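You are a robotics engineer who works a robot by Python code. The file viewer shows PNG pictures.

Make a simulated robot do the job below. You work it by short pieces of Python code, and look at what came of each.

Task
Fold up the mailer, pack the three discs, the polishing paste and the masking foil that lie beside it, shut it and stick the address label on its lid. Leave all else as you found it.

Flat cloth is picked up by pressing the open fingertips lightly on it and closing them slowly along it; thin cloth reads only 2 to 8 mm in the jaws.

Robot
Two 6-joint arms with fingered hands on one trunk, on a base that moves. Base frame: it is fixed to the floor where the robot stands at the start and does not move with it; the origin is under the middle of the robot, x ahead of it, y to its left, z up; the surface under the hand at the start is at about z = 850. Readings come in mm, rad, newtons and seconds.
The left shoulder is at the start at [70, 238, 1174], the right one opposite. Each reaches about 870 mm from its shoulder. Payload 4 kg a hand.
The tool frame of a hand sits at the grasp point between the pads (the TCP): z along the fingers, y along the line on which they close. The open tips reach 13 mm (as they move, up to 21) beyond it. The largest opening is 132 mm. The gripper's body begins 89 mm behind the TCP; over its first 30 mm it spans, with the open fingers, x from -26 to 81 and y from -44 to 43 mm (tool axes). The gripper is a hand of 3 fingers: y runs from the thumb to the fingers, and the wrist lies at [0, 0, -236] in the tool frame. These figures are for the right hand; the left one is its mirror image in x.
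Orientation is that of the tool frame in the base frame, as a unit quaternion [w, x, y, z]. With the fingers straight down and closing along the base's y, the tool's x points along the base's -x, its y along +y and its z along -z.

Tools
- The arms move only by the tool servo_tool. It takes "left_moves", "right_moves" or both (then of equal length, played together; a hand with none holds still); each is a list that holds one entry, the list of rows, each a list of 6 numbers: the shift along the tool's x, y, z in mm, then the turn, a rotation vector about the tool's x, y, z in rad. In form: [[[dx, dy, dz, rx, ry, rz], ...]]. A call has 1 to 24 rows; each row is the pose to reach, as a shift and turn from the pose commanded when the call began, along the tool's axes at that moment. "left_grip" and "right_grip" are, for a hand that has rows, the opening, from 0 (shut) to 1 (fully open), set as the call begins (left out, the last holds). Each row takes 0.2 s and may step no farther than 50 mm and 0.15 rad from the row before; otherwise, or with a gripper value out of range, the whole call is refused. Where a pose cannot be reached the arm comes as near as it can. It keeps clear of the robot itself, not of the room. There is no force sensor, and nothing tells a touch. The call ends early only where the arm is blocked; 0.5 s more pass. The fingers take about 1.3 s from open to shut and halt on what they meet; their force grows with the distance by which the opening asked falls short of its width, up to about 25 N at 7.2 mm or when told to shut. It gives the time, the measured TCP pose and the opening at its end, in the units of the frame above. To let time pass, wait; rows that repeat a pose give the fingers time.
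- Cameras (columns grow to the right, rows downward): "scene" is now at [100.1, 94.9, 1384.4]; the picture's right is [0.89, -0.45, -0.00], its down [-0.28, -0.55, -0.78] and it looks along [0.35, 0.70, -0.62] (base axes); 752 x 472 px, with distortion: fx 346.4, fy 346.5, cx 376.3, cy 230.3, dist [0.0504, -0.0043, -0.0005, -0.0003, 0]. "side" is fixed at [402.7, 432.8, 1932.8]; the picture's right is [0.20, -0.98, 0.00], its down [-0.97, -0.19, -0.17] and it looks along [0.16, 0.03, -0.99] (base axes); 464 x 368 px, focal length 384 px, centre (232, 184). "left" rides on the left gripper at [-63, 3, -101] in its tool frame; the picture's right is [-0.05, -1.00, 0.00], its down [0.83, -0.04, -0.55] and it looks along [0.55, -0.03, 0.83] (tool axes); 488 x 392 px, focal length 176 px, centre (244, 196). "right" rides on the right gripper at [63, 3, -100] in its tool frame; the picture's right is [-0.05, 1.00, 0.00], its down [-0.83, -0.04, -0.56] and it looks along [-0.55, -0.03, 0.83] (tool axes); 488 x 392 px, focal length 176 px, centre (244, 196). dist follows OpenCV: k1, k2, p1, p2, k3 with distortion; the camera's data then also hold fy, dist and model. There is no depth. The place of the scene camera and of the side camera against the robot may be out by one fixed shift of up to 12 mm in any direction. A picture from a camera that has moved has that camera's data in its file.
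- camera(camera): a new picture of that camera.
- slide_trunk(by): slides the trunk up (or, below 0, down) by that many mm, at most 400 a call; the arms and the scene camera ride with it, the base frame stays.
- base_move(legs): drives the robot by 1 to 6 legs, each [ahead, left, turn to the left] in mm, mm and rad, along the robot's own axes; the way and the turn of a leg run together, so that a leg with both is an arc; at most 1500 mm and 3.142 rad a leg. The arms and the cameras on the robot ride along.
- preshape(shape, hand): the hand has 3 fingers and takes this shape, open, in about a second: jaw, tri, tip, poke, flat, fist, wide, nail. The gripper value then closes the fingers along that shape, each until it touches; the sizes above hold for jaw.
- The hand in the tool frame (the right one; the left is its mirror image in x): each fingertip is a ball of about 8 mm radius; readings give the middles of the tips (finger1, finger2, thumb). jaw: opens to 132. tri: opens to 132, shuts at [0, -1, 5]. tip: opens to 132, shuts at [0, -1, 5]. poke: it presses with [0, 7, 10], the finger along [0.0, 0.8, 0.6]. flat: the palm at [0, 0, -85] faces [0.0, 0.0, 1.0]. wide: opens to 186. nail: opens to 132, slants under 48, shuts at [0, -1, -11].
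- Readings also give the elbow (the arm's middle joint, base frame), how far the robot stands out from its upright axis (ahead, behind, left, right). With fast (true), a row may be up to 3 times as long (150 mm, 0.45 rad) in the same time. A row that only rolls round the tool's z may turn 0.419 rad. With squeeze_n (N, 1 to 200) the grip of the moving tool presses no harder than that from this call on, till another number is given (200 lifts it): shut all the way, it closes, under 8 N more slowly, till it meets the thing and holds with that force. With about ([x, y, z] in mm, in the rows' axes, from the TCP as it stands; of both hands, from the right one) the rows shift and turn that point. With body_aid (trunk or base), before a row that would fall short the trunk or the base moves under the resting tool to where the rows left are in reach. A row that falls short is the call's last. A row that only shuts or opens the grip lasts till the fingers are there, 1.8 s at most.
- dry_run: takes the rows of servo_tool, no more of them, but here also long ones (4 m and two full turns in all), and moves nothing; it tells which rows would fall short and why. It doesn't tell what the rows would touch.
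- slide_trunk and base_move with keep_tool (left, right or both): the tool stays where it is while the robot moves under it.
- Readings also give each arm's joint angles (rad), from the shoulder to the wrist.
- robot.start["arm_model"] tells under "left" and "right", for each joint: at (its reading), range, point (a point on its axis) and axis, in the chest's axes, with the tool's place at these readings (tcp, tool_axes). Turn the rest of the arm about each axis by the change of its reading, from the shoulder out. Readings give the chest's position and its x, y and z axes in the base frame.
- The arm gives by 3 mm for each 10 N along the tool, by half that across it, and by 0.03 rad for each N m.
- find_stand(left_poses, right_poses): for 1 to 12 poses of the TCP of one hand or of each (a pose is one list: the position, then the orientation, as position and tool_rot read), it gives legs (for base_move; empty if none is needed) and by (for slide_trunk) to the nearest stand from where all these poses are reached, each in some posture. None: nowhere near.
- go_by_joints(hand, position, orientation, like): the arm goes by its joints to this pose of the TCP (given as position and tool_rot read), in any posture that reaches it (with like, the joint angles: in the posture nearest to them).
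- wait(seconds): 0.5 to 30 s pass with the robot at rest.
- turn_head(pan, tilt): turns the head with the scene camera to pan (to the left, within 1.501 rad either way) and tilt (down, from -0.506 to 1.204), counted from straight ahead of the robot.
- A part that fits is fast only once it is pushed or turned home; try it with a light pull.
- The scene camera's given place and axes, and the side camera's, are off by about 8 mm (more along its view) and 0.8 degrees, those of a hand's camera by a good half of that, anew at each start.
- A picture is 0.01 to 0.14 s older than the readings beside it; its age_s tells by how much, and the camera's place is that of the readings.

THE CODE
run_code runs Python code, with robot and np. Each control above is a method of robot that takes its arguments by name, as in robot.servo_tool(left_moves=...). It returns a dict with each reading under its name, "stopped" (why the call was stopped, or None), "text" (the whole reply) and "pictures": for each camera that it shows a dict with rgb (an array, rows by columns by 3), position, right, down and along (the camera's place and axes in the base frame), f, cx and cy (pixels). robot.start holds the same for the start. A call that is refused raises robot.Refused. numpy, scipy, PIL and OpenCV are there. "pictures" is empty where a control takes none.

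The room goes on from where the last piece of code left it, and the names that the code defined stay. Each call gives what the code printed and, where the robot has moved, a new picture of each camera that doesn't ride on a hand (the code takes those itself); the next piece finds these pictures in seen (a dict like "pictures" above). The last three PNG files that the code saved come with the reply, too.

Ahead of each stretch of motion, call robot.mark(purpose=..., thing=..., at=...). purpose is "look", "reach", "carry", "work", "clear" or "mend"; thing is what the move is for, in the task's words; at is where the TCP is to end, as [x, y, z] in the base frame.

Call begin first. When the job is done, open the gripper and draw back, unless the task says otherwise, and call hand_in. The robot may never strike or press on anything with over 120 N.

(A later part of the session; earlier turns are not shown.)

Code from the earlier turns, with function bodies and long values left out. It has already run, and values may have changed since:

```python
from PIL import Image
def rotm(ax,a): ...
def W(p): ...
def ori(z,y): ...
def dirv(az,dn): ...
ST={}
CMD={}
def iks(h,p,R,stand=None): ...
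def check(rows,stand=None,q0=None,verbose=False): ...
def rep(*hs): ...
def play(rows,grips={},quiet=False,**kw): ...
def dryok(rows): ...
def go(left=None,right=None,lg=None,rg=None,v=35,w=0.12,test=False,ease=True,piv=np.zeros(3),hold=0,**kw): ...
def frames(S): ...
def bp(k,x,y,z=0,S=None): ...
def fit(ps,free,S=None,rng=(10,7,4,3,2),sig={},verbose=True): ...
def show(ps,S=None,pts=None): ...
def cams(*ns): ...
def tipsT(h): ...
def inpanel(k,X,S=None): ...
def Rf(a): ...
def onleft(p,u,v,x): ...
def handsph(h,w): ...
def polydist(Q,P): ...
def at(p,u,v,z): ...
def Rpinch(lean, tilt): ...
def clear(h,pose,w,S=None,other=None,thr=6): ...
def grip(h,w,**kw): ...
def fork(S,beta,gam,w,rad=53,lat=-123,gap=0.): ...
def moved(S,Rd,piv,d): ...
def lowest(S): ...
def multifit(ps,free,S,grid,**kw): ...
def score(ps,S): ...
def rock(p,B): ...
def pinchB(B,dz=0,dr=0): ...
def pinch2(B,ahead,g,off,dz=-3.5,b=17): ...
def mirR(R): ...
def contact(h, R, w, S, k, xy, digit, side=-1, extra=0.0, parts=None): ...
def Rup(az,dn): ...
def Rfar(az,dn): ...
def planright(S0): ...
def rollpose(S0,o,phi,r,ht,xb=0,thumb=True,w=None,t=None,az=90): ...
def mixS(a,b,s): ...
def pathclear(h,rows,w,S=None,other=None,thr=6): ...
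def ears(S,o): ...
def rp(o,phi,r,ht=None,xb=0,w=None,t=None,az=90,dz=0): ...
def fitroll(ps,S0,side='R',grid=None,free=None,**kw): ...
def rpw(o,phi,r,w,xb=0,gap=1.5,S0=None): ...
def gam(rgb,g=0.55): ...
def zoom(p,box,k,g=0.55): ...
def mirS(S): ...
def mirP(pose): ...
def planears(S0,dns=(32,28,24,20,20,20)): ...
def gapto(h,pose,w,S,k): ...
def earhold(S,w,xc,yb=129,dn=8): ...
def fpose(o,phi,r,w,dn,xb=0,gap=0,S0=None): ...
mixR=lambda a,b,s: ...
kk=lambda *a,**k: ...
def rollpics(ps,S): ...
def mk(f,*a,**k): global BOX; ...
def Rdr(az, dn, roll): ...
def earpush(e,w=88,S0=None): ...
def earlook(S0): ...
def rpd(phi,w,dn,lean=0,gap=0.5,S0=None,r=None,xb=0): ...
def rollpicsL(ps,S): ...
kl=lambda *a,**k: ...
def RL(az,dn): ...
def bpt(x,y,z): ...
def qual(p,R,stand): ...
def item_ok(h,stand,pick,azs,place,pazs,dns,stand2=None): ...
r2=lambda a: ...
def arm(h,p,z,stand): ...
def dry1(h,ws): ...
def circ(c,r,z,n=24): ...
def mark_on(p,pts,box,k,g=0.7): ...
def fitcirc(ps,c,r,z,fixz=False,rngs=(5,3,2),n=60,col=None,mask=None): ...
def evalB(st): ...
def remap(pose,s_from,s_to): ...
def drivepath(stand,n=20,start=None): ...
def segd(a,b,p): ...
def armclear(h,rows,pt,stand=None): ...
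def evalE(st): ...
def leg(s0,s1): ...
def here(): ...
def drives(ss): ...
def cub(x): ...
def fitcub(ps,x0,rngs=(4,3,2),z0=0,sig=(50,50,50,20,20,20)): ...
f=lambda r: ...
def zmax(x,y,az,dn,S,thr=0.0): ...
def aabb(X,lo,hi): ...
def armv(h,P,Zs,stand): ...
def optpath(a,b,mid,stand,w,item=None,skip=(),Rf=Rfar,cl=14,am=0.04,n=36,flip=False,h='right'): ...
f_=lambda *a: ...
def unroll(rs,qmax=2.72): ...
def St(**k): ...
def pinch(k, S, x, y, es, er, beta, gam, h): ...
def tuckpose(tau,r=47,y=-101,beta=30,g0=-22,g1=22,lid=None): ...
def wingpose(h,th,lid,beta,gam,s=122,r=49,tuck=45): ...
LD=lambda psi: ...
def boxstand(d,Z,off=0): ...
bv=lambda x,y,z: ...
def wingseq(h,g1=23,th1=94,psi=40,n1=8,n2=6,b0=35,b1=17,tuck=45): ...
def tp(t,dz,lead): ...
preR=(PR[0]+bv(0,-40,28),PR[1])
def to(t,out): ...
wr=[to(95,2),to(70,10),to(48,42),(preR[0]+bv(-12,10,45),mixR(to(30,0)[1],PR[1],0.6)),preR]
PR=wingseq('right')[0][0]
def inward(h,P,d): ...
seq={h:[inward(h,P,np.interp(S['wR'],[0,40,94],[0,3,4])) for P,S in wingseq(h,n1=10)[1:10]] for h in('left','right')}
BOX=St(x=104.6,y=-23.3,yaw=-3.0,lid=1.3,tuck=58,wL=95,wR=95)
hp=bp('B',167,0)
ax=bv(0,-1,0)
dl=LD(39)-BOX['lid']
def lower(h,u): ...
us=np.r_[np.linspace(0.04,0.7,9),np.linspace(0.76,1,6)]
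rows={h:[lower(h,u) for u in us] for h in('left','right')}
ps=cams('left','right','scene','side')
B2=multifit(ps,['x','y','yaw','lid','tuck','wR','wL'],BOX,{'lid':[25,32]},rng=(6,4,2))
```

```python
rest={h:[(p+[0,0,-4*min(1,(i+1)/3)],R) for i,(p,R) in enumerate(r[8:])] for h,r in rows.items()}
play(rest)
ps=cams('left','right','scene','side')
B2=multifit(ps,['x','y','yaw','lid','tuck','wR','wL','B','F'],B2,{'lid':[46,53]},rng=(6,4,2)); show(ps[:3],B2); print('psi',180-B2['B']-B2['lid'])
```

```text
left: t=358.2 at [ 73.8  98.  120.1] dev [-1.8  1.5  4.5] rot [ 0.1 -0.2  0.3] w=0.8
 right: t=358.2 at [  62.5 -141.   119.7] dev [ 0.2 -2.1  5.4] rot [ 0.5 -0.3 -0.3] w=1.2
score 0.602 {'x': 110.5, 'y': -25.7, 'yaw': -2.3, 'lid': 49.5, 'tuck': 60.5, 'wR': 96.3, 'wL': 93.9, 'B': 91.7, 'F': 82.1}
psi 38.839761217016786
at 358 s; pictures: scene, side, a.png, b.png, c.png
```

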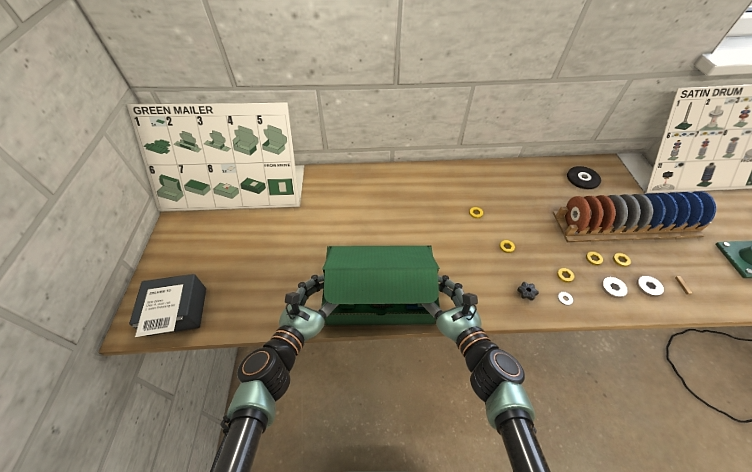

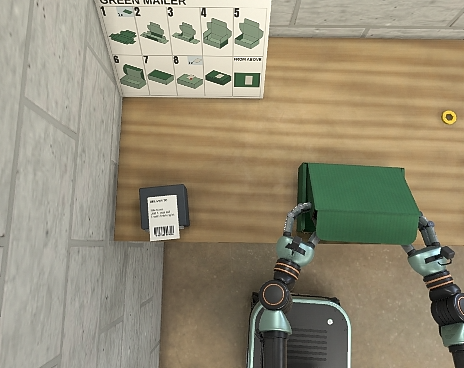

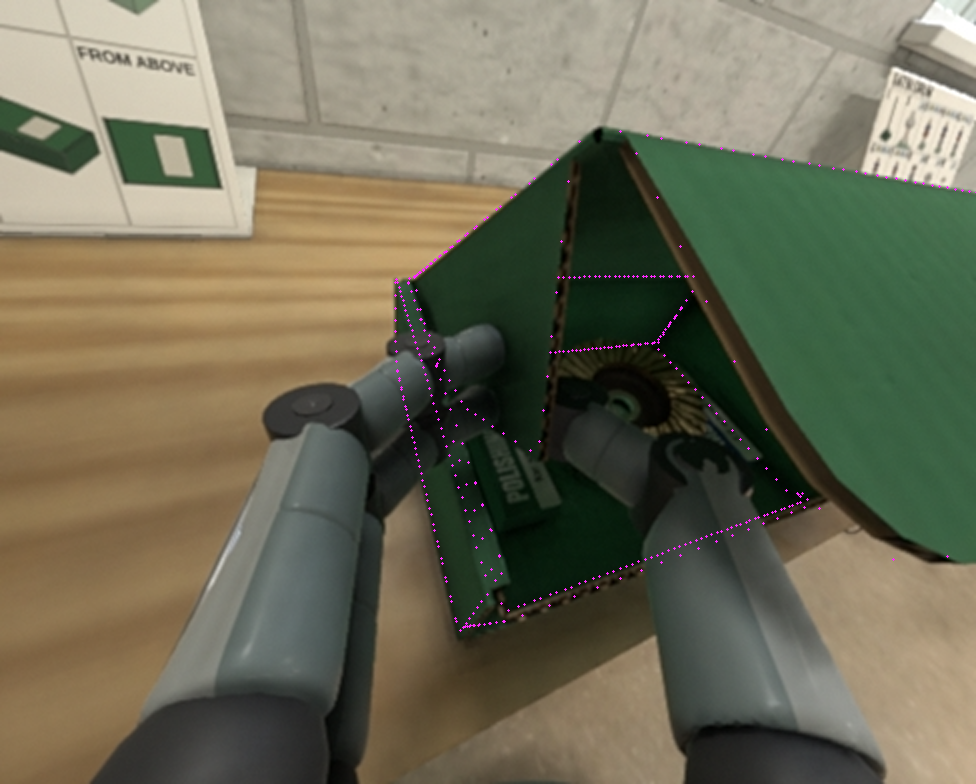

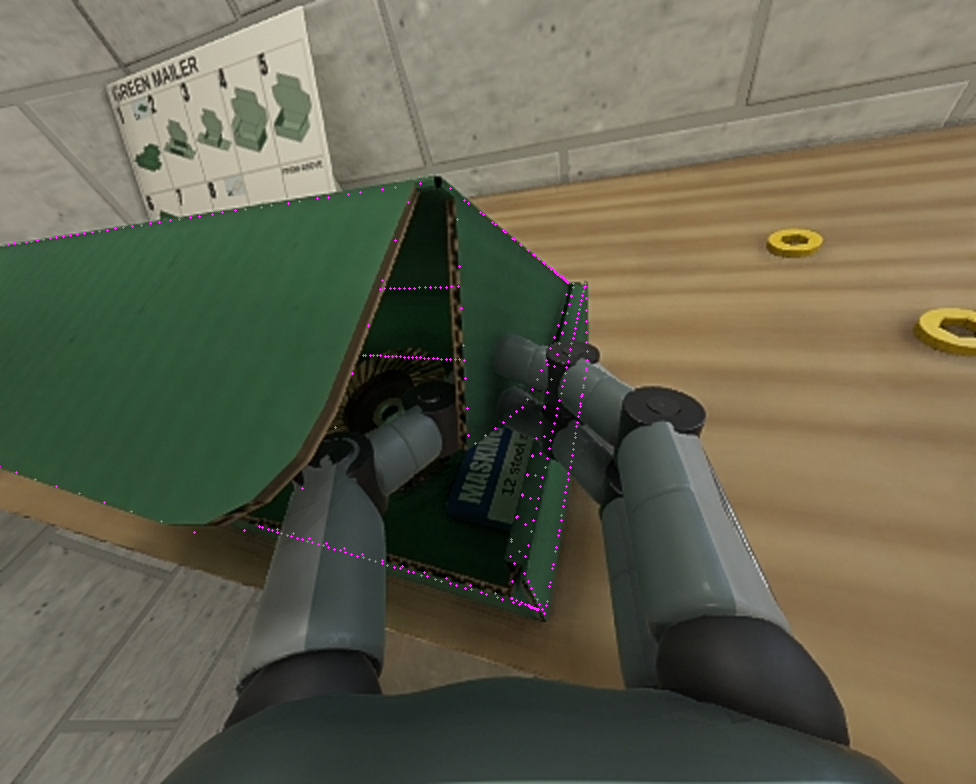

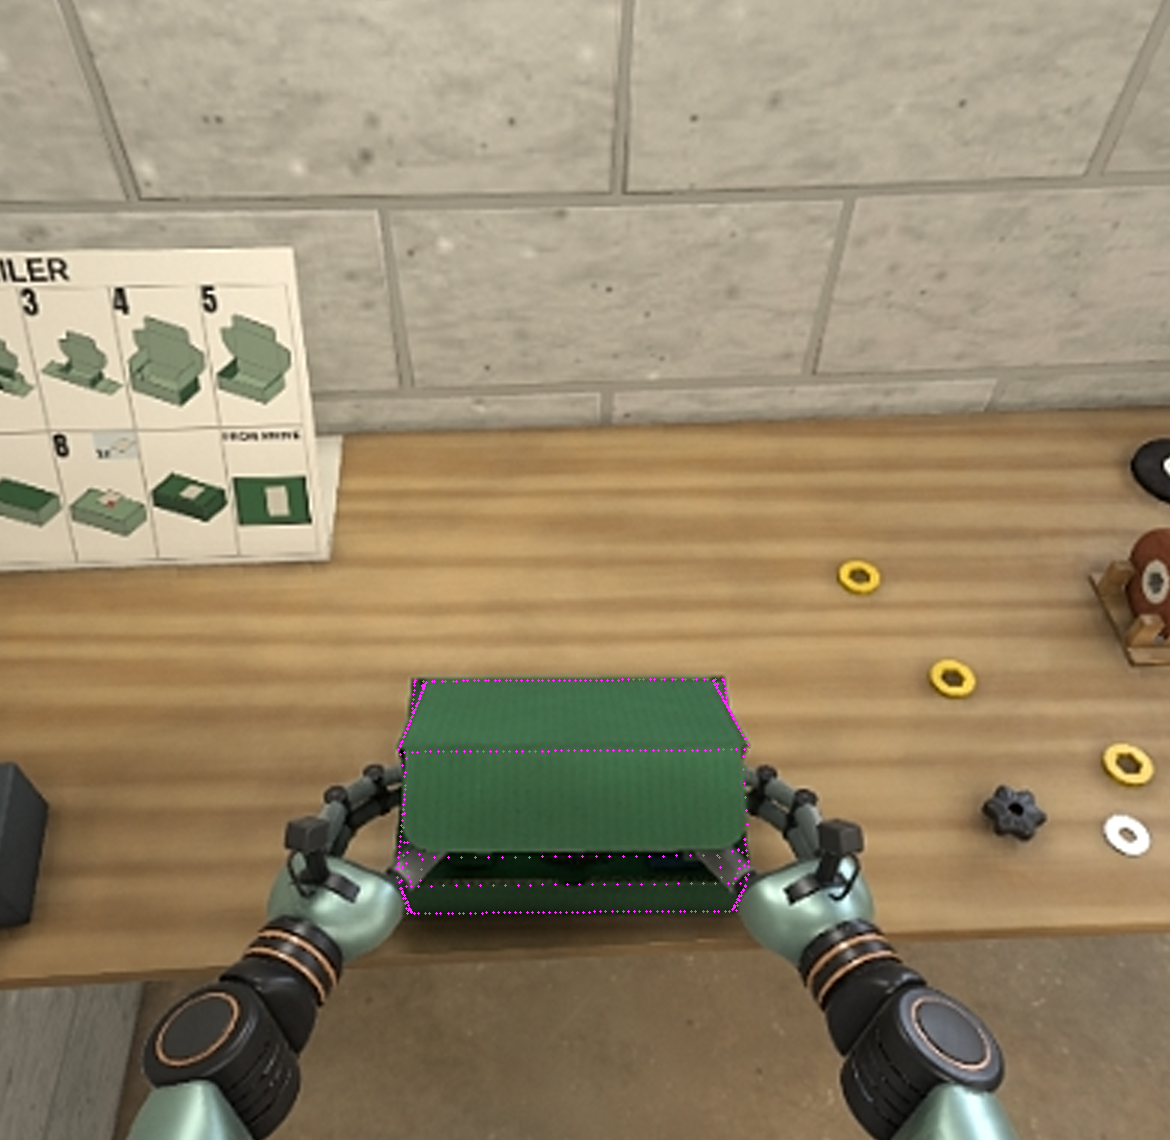

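```python
def fitp(S0,free,ps,**k):
    S=fit(ps,free,S0,rng=(6,4,2),**k); print(' score',round(score(ps,S),3)); return S
for x0,pt in((104,0),(110,0),(106,-2),(106,2)):
    B3=fitp(St(x=x0,lid=52,B=88,F=88,tuck=58,yaw=-2.4,y=-25,pitch=pt),['x','y','z','yaw','pitch','lid','tuck','wR','wL','B','F'],ps,sig={'B':2,'F':2,'z':2})
Image.fromarray(zoom(ps[2],(300,225,460,345),9,0.6)).save('a.png')
Image.fromarray(np.hstack([zoom(ps[0],(170,120,330,340),5,0.5),zoom(ps[1],(170,120,330,340),5,0.5)])).save('b.png')
```

```text
{'x': 110.3, 'y': -25.8, 'z': 1.1, 'yaw': -2.3, 'pitch': 1.0, 'lid': 49.1, 'tuck': 56.0, 'wR': 96.7, 'wL': 95.1, 'B': 92.3, 'F': 82.8} med 0.36
 score 0.611
{'x': 110.6, 'y': -25.7, 'z': 1.0, 'yaw': -2.3, 'pitch': 0.9, 'lid': 49.0, 'tuck': 55.9, 'wR': 96.7, 'wL': 95.1, 'B': 92.3, 'F': 85.3} med 0.36
 score 0.614
{'x': 110.4, 'y': -25.7, 'z': 1.6, 'yaw': -2.3, 'pitch': 1.1, 'lid': 49.0, 'tuck': 56.4, 'wR': 96.6, 'wL': 94.3, 'B': 92.6, 'F': 81.0} med 0.36
 score 0.604
{'x': 110.4, 'y': -25.7, 'z': 1.3, 'yaw': -2.3, 'pitch': 1.0, 'lid': 48.9, 'tuck': 56.2, 'wR': 96.7, 'wL': 94.9, 'B': 92.4, 'F': 85.7} med 0.32
 score 0.61
at 358 s; pictures: a.png, b.png
```

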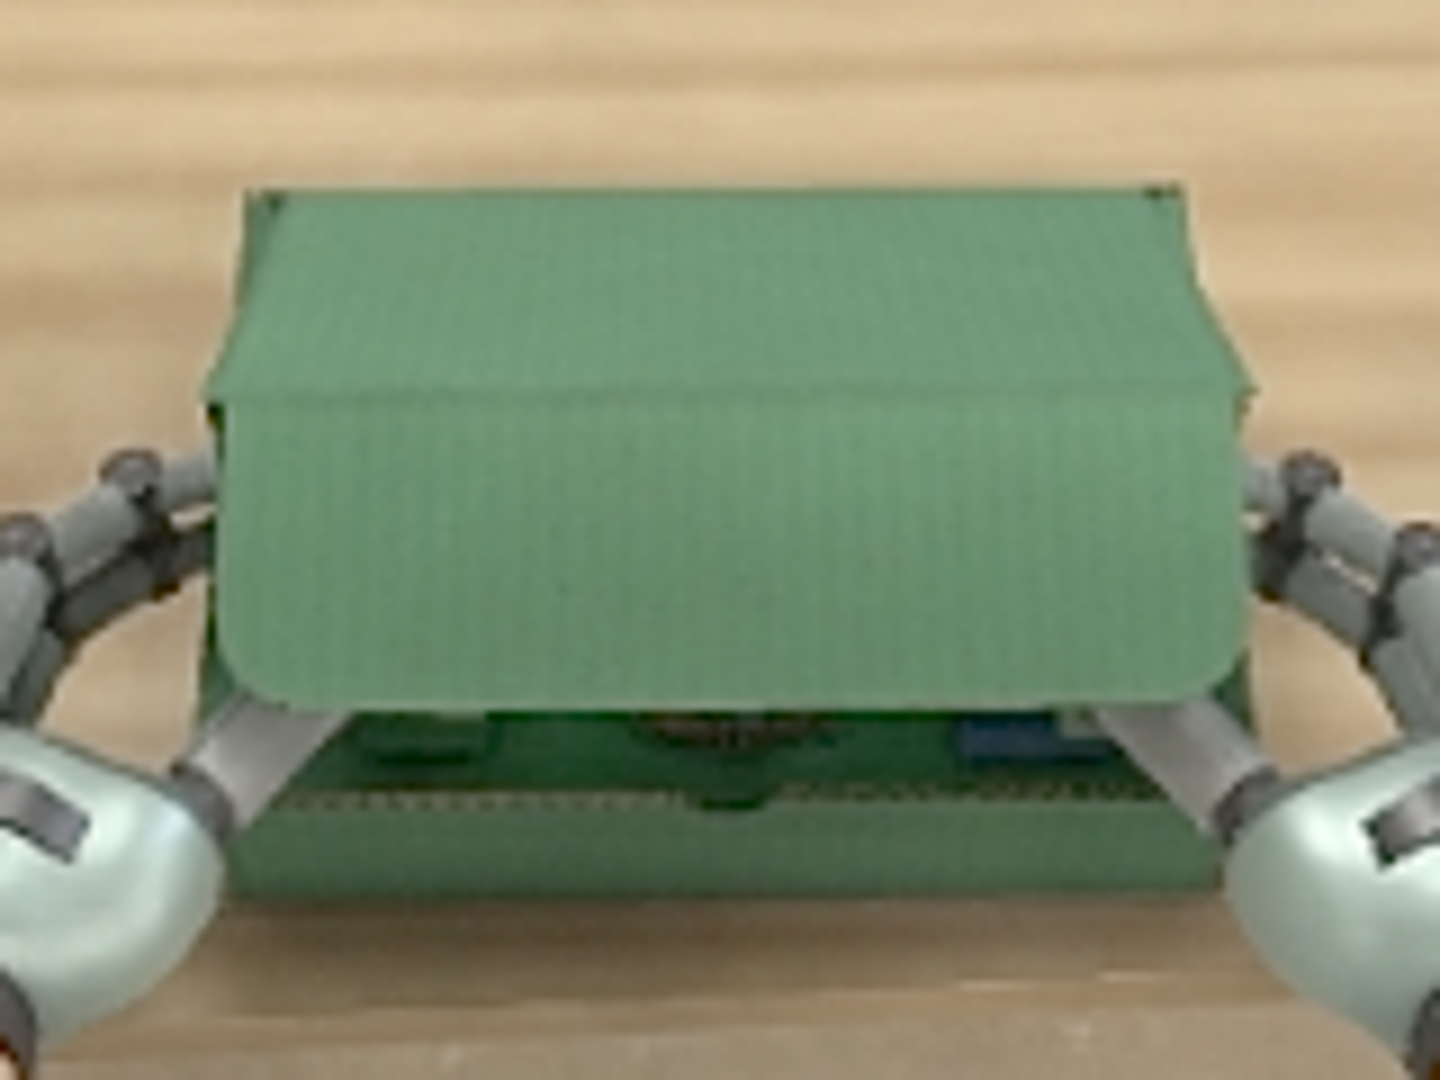

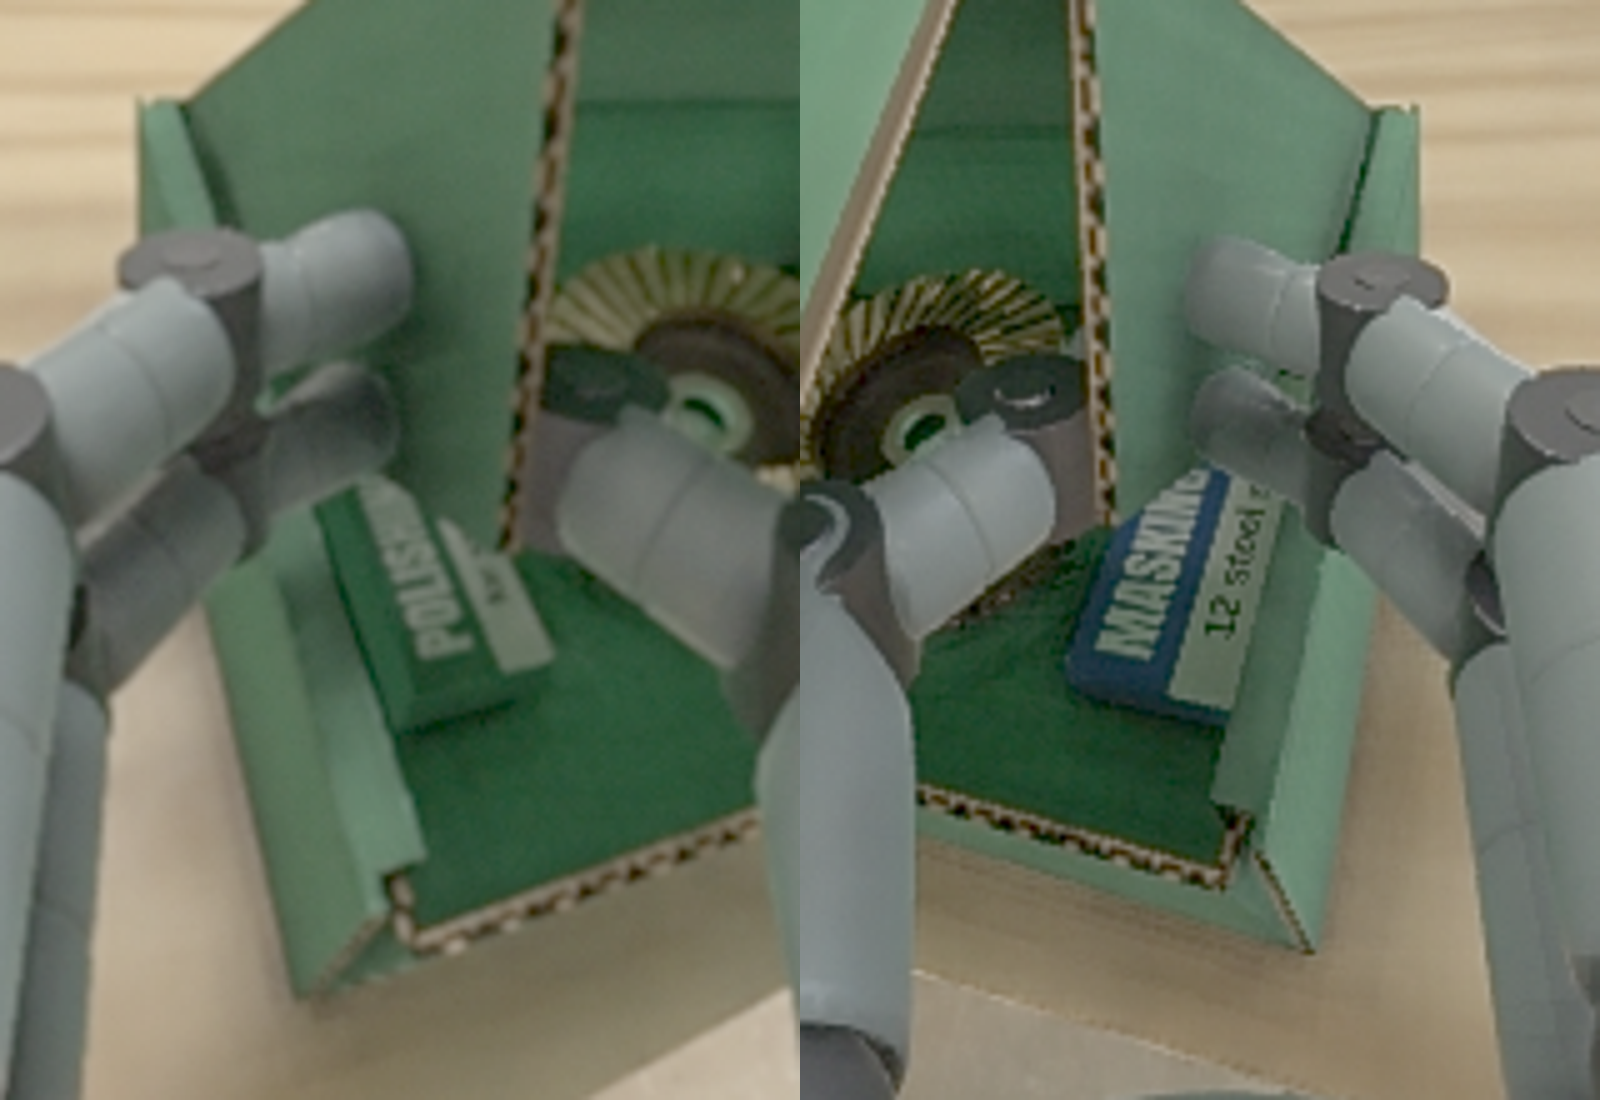

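```python
BOX=St(x=110.0,y=-25.6,yaw=-2.3,lid=49.4,tuck=56,wL=90,wR=90,B=91.7,F=85); Rb=frames(BOX)['base'][1]; yw=BOX['yaw']
def lidpress(psi,extra=0,x=320,y=-72,tuck=56):
    S=St(lid=LD(psi),tuck=tuck); R=Rfar(yw+np.interp(psi,[0,39],[80,92]),52)
    return contact('right',R,0,S,'lid',(x,y),'c',-1,extra),S
PRl,S=lidpress(39.5); print(PRl[0].round(),gapto('right',PRl,0,S,'lid')[1:],clear('right',PRl,0,S,thr=10))
p0,R0=CMD['right']; p0=p0+[0,0,4]
wr=[(p0+bv(-42,0,4),R0),(p0+bv(-55,-55,15),R0),(p0+bv(-35,-70,75),mixR(R0,PRl[1],0.35)),(PRl[0]+bv(-5,-45,45),mixR(R0,PRl[1],0.85)),(PRl[0]+bv(8,-4,14),PRl[1])]
rows=go(right=wr,test=True); pathclear('right',rows['right'],22,thr=8)
def tuckpress(psi,tau,extra=0,r=36,y=72,az=-52,dn=20,roll=0):
    S=St(lid=LD(psi),tuck=tau); R=ori(dirv(az+yw,dn),(0,0,1))@rotm([0,0,1],np.radians(roll))
    return contact('left',R,0,S,'tuck',(343+r,y),'c',-1,extra),S
print(CMD['left'][1].round(2))
for roll in(-90,-60,-45,0,180):
  print('roll',roll)
  for psi,tau,dn in((39,56,42),(36,85,32),(30,112,22),(17,108,22)):
    P,S=tuckpress(psi,tau,dn=dn,roll=roll); g=gapto('left',P,0,S,'tuck')
    print('  ',psi,tau,P[0].round(),g[1],g[2].round(),[c for c in clear('left',P,0,S,other=(lidpress(psi)[0],0),thr=10) if c[0]!='tuck'],iks('left',*P)[:2])
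```

```text
[ 84. -99. 190.] ('f2tip', array([312.49025455, -81.03802692,  -9.10541496])) [('lid', 'f2tip', -0.4), ('tuck', 'th1', 5.2)]
 check right: n=17 err=0.3 margin=0.30 jump=0.22 end=[0.51, -0.03, 0.0, 1.21, 0.64, -1.71, 0.07]
0 [  46. -138.  117.] [('wR', 'f2tip', -1.2)]
[[-0.29  0.38  0.88]
 [-0.04  0.91 -0.4 ]
 [-0.96 -0.15 -0.25]]
roll -90
   39 56 [ 22.  52. 200.] f2tip [384.  80.  -9.] [] [[-0.13, -0.1, 0.0, 1.92, 0.57, -1.28, 0.61], [-0.13, -0.1, 0.0, 1.92, -2.57, 1.28, -2.53]]
   36 85 [ 20.  53. 168.] f2tip [388.  79.  -9.] [] [[-0.18, -0.02, 0.0, 1.77, 0.87, -1.03, 0.41], [-0.18, -0.02, 0.0, 1.77, -2.27, 1.03, -2.73]]
   30 112 [ 27.  53. 136.] f1tip [367.  70.  -9.] [('lid', 'f12', 4.2), ('wL', 'f11', 8.5)] [[-0.16, 0.03, 0.0, 1.52, 1.27, -0.87, 0.05]]
   17 108 [15. 53. 97.] f1tip [368.  70.  -9.] [('F', 'f2tip', -5.3), ('lid', 'f12', 1.9), ('wL', 'f11', 6.8)] [[-0.15, 0.02, 0.0, 1.38, 1.37, -0.84, -0.12]]
roll -60
   39 56 [ 22.  52. 199.] f2tip [378.  82.  -9.] [] [[-0.13, -0.1, 0.0, 1.91, 0.57, -1.28, 0.09]]
   36 85 [ 18.  53. 170.] f2tip [382.  81.  -9.] [] [[-0.19, -0.02, 0.0, 1.78, 0.87, -1.03, -0.11]]
   30 112 [ 25.  53. 136.] f2tip [387.  80.  -9.] [('lid', 'f22', 8.1), ('wL', 'f21', 9.8)] [[-0.17, 0.03, 0.0, 1.53, 1.27, -0.87, -0.47], [-0.17, 0.03, 0.0, 1.53, -1.87, 0.87, 2.67]]
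   17 108 [15. 53. 97.] f21 [363. 115. -11.] [('F', 'f2tip', -0.7), ('lid', 'f11', 4.2), ('wL', 'f21', 6.5)] [[-0.15, 0.02, 0.0, 1.38, 1.37, -0.84, -0.64], [-0.15, 0.02, 0.0, 1.38, -1.77, 0.84, 2.5]]
roll -45
   39 56 [ 22.  52. 198.] f2tip [375.  82.  -9.] [] [[-0.13, -0.1, 0.0, 1.91, 0.57, -1.27, -0.18], [-0.13, -0.1, 0.0, 1.91, -2.57, 1.27, 2.97]]
   36 85 [ 18.  53. 170.] f2tip [379.  81.  -9.] [] [[-0.19, -0.02, 0.0, 1.78, 0.87, -1.03, -0.37], [-0.19, -0.02, 0.0, 1.78, -2.27, 1.03, 2.77]]
   30 112 [ 23.  53. 136.] f2tip [384.  80.  -9.] [('lid', 'f22', 7.6)] [[-0.17, 0.03, 0.0, 1.53, 1.27, -0.87, -0.73], [-0.17, 0.03, 0.0, 1.53, -1.87, 0.87, 2.41]]
   17 108 [13. 53. 97.] f2tip [385.  80.  -9.] [('F', 'f2tip', 1.3), ('lid', 'f22', 1.6), ('wL', 'f22', 8.3)] [[-0.16, 0.02, 0.0, 1.39, 1.37, -0.84, -0.9], [-0.15, 0.02, 0.0, 1.39, -1.77, 0.84, 2.24]]
roll 0
   39 56 [ 23.  52. 194.] thtip [381.  73.  -9.] [] [[-0.12, -0.1, 0.0, 1.89, 0.57, -1.26, -0.97], [-0.12, -0.1, 0.0, 1.89, -2.57, 1.26, 2.17]]
   36 85 [ 20.  53. 169.] f2tip [370.  78.  -9.] [] [[-0.19, -0.02, 0.0, 1.77, 0.87, -1.03, -1.16], [-0.19, -0.02, 0.0, 1.77, -2.27, 1.03, 1.99]]
   30 112 [ 21.  53. 136.] f2tip [375.  78.  -9.] [] [[-0.18, 0.03, 0.0, 1.54, 1.27, -0.87, -1.52], [-0.18, 0.03, 0.0, 1.54, -1.87, 0.87, 1.62]]
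   17 108 [10. 53. 96.] f2tip [377.  78.  -9.] [('F', 'thtip', 3.9)] [[-0.16, 0.02, 0.0, 1.4, 1.38, -0.84, -1.69], [-0.16, 0.02, 0.0, 1.39, -1.77, 0.84, 1.45]]
roll 180
   39 56 [ 23.  52. 196.] f1tip [372.  81.  -9.] [] [[-0.13, -0.1, 0.0, 1.9, 0.57, -1.27, 2.18], [-0.13, -0.1, 0.0, 1.9, -2.57, 1.27, -0.96]]
   36 85 [ 18.  53. 170.] f1tip [375.  80.  -9.] [] [[-0.19, -0.02, 0.0, 1.78, 0.87, -1.03, 1.99], [-0.19, -0.02, 0.0, 1.78, -2.27, 1.03, -1.15]]
   30 112 [ 22.  53. 136.] f1tip [381.  80.  -9.] [] [[-0.18, 0.03, 0.0, 1.54, 1.27, -0.87, 1.63], [-0.18, 0.03, 0.0, 1.54, -1.87, 0.87, -1.52]]
   17 108 [12. 53. 97.] f1tip [382.  80.  -9.] [('F', 'f10', 0.4)] [[-0.16, 0.02, 0.0, 1.39, 1.37, -0.84, 1.46], [-0.16, 0.02, 0.0, 1.39, -1.77, 0.84, -1.69]]
at 358 s; pictures: scene, side
```

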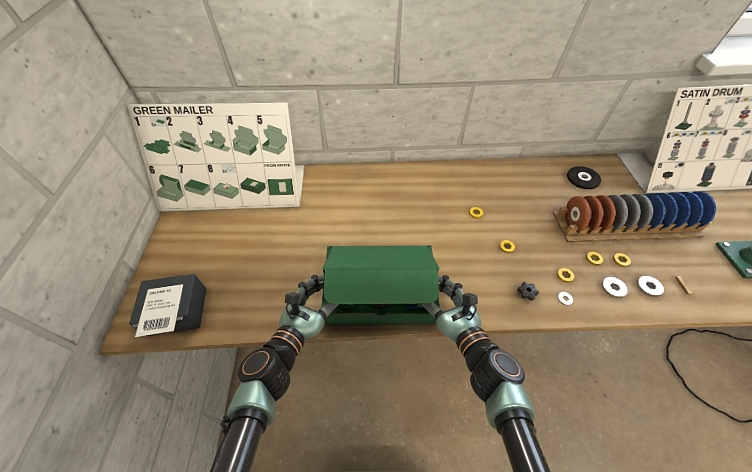

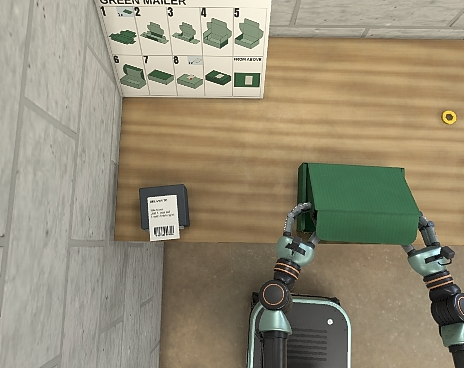

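```python
def lidpress(psi,extra=0,x=318,y=-70,tuck=56):
    S=St(lid=LD(psi),tuck=tuck); R=Rfar(yw+np.interp(psi,[0,39],[80,92]),52)
    return contact('right',R,4.5,S,'lid',(x,y),'c',-1,extra),S
PRl,S=lidpress(39.0); print(PRl[0].round(),gapto('right',PRl,4.5,S,'lid')[1:],clear('right',PRl,4.5,S,thr=10))
wr=[(p0+bv(-42,-3,4),R0),(p0+bv(-55,-55,15),R0),(p0+bv(-35,-70,75),mixR(R0,PRl[1],0.35)),(PRl[0]+bv(-5,-45,45),mixR(R0,PRl[1],0.85)),(PRl[0]+bv(8,-4,14),PRl[1])]
rows=go(right=wr,test=True); rows['right']+=[(PRl[0]+bv(3,0,4),PRl[1]),PRl]
robot.mark(purpose='reach',thing='mailer lid',at=W(PRl[0]).tolist())
grip('right',24)
play({'right':rows['right'][:4]},quiet=True)
play({'right':rows['right'][4:]},{'right':0},squeeze_n=25)
ps=cams('left','right','scene','side')
B2=fit(ps,['x','y','yaw','lid','tuck','wR','wL','B'],BOX,rng=(6,4,2),sig={'B':3}); show(ps[:3],B2); print('psi',180-B2['B']-B2['lid'],inpanel('lid',tipsT('right'),B2))
```

```text
[ 86. -97. 189.] ('thtip', array([324.02231576, -69.97373398,  -9.11623466])) [('lid', 'thtip', -0.4), ('tuck', 'th0', 4.8)]
 check right: n=17 err=0.2 margin=0.30 jump=0.21 end=[0.51, -0.04, 0.0, 1.2, 0.63, -1.7, 0.06]
right width 25.1 [[12.6, 19.2, 5.1], [-11.7, 21.0, 5.0], [1.1, -21.1, 3.9]] t 360.6
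 right: t=365.1 at [ 88.2 -97.  191.7] dev [2.6 0.2 2.4] rot [0.1 0.1 0.1] w=0.1
{'x': 112.5, 'y': -27.4, 'yaw': -2.4, 'lid': 50.5, 'tuck': 57.8, 'wR': 128.4, 'wL': 89.8, 'B': 91.3} med 0.4
psi 38.160672767393294 [[322.5 -58.8 -25.1]
 [313.1 -77.6 -13.7]
 [319.7 -69.4 -20.1]]
at 365 s; pictures: scene, side, a.png, b.png, c.png
```

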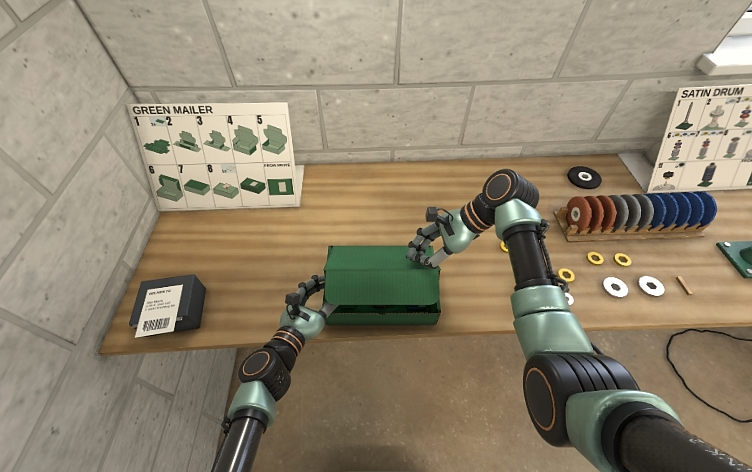

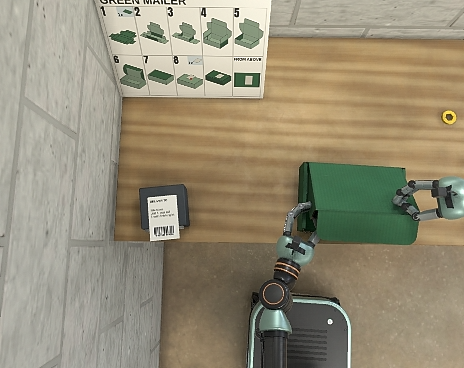

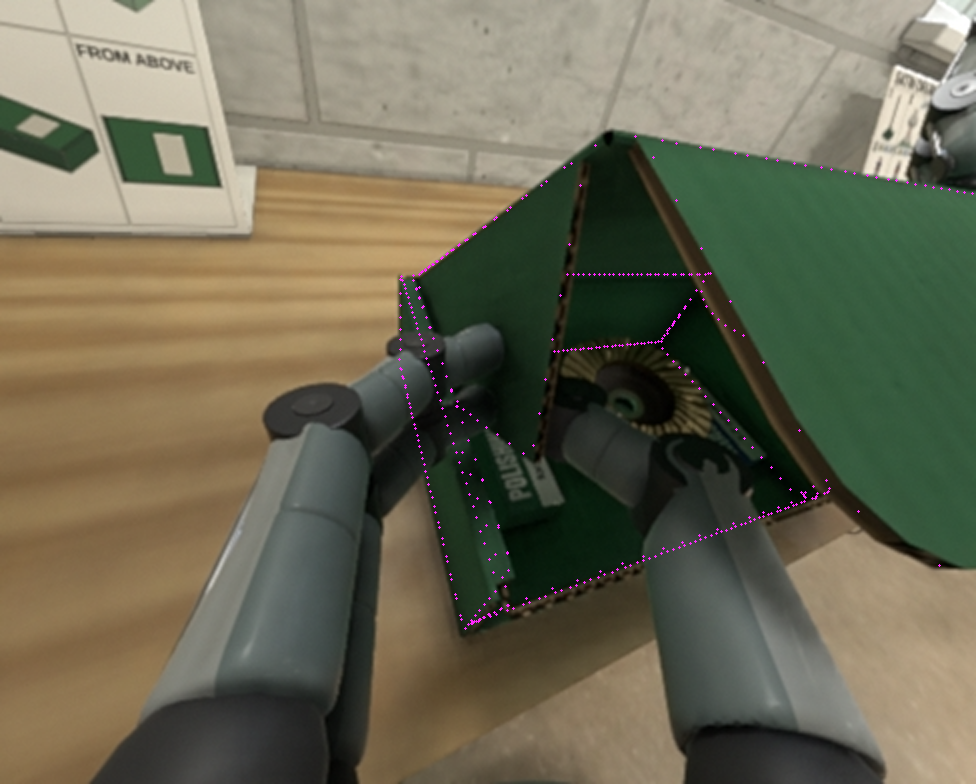

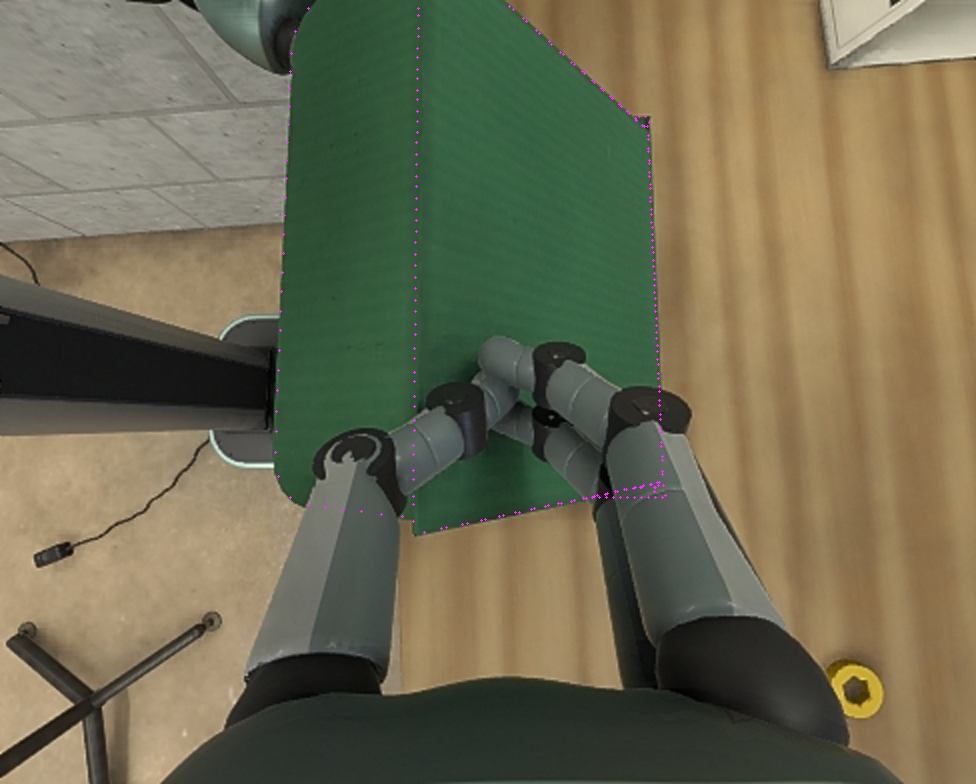

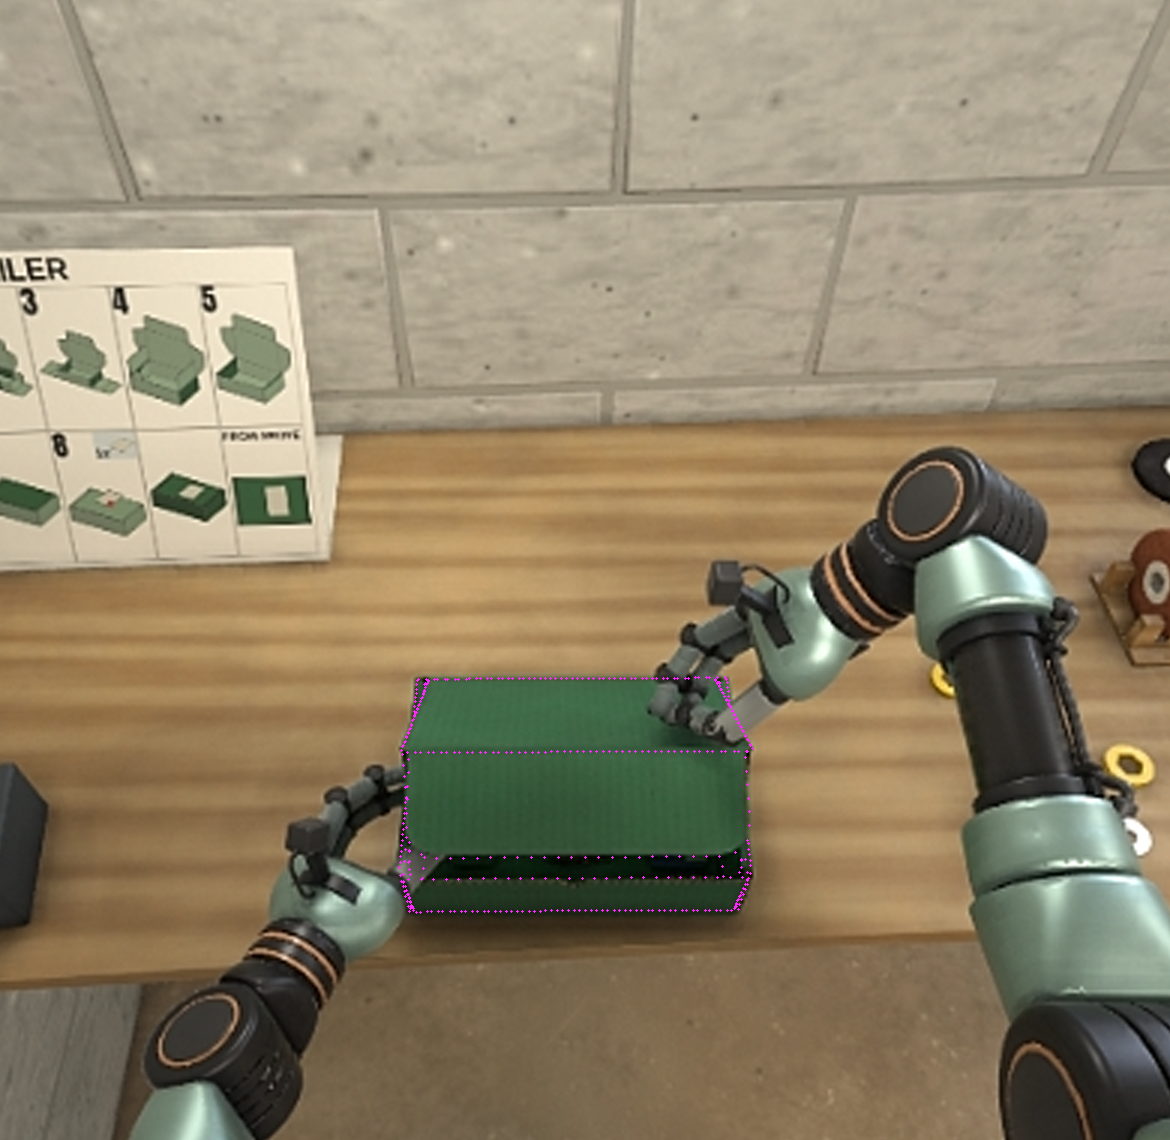

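```python
BOX=St(x=112.3,y=-27.2,yaw=-2.4,lid=50.4,tuck=57,B=91.3); Rb=frames(BOX)['base'][1]; yw=BOX['yaw']; print(ST['right_fingertips'])
def tuckpress(psi,tau,extra=0,r=40,y=66,az=-55,dn=20,roll=-8):
    S=St(lid=LD(psi),tuck=tau); R=ori(dirv(az+yw,dn),(0,0,1))@rotm([0,0,1],np.radians(roll))
    return contact('left',R,0,S,'tuck',(343+r,y),'c',-1,extra),S
def lidpress(psi,extra=0,x=318,y=-68):
    S=St(lid=LD(psi)); R=Rfar(yw+np.interp(psi,[0,39],[80,92]),52)
    return contact('right',R,0,S,'lid',(x,y),'c',-1,extra),S
PLt,S=tuckpress(38.3,57,-7,dn=40); p0,R0=CMD['left']; p0=p0+[0,0,3]
wl=[(p0+bv(-42,3,4),R0),(p0+bv(-62,48,15),R0),(p0+bv(-80,40,75),mixR(R0,PLt[1],0.45)),(PLt[0]+bv(-18,14,25),mixR(R0,PLt[1],0.92)),PLt]
rows=go(left=wl,test=True); pathclear('left',rows['left'][:5],24,thr=8);  pathclear('left',rows['left'][5:],10,other=(CMD['right'],0),thr=8)
PRl=lidpress(38.3,1.5)[0]; print(PRl[0],CMD['right'][0])
robot.mark(purpose='reach',thing='tuck flap',at=W(PLt[0]).tolist())
play({'left':[CMD['left']],'right':[PRl]},{'left':24},quiet=True)
play({'left':rows['left'][:4]},quiet=True)
play({'left':rows['left'][4:]},{'left':0},squeeze_n=25); rep('right')
ps=cams('left','right','scene','side')
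B2=fit(ps,['x','y','yaw','lid','tuck','B'],BOX,rng=(6,4,2),sig={'B':3}); show(ps[:3],B2); print('psi',180-B2['B']-B2['lid'],inpanel('lid',tipsT('right'),B2),inpanel('tuck',tipsT('left'),B2))
```

```text
[[11.7, 2.2, 4.1], [-12.2, 1.9, 4.1], [-0.1, 0.9, 2.0]]
 check left: n=20 err=0.1 margin=0.31 jump=0.13 end=[-0.13, -0.09, 0.0, 1.89, 0.64, -1.27, -0.88]
0 [ 59.  98. 118.] [('wL', 'f2tip', 7.2)]
14 [ 19.  45. 197.] [('tuck', 'thtip', 1.8)]
[ 85.61341647 -96.6048131  186.03591679] [ 85.65736966 -97.14186681 189.31370759]
 left: t=371.4 at [ 19.   43.9 195.6] dev [ 0.4 -1.4 -1.1] rot [ 0.4  0.1 -0.2] w=0.0
 right: t=371.4 at [ 88.2 -97.2 188.6] dev [ 2.6 -0.6  2.6] rot [ 0.1  0.1 -0.1] w=0.1
{'x': 111.1, 'y': -27.7, 'yaw': -2.7, 'lid': 49.3, 'tuck': 58.7, 'B': 91.1} med 0.29
psi 39.577757667096485 [[318.4 -57.9 -20.1]
 [307.6 -76.9  -9.5]
 [319.8 -68.3 -12.5]] [[392.7  56.5 -20.7]
 [375.9  71.8 -13.5]
 [387.4  66.9 -17.6]]
at 371 s; pictures: scene, side, a.png, b.png, c.png
```

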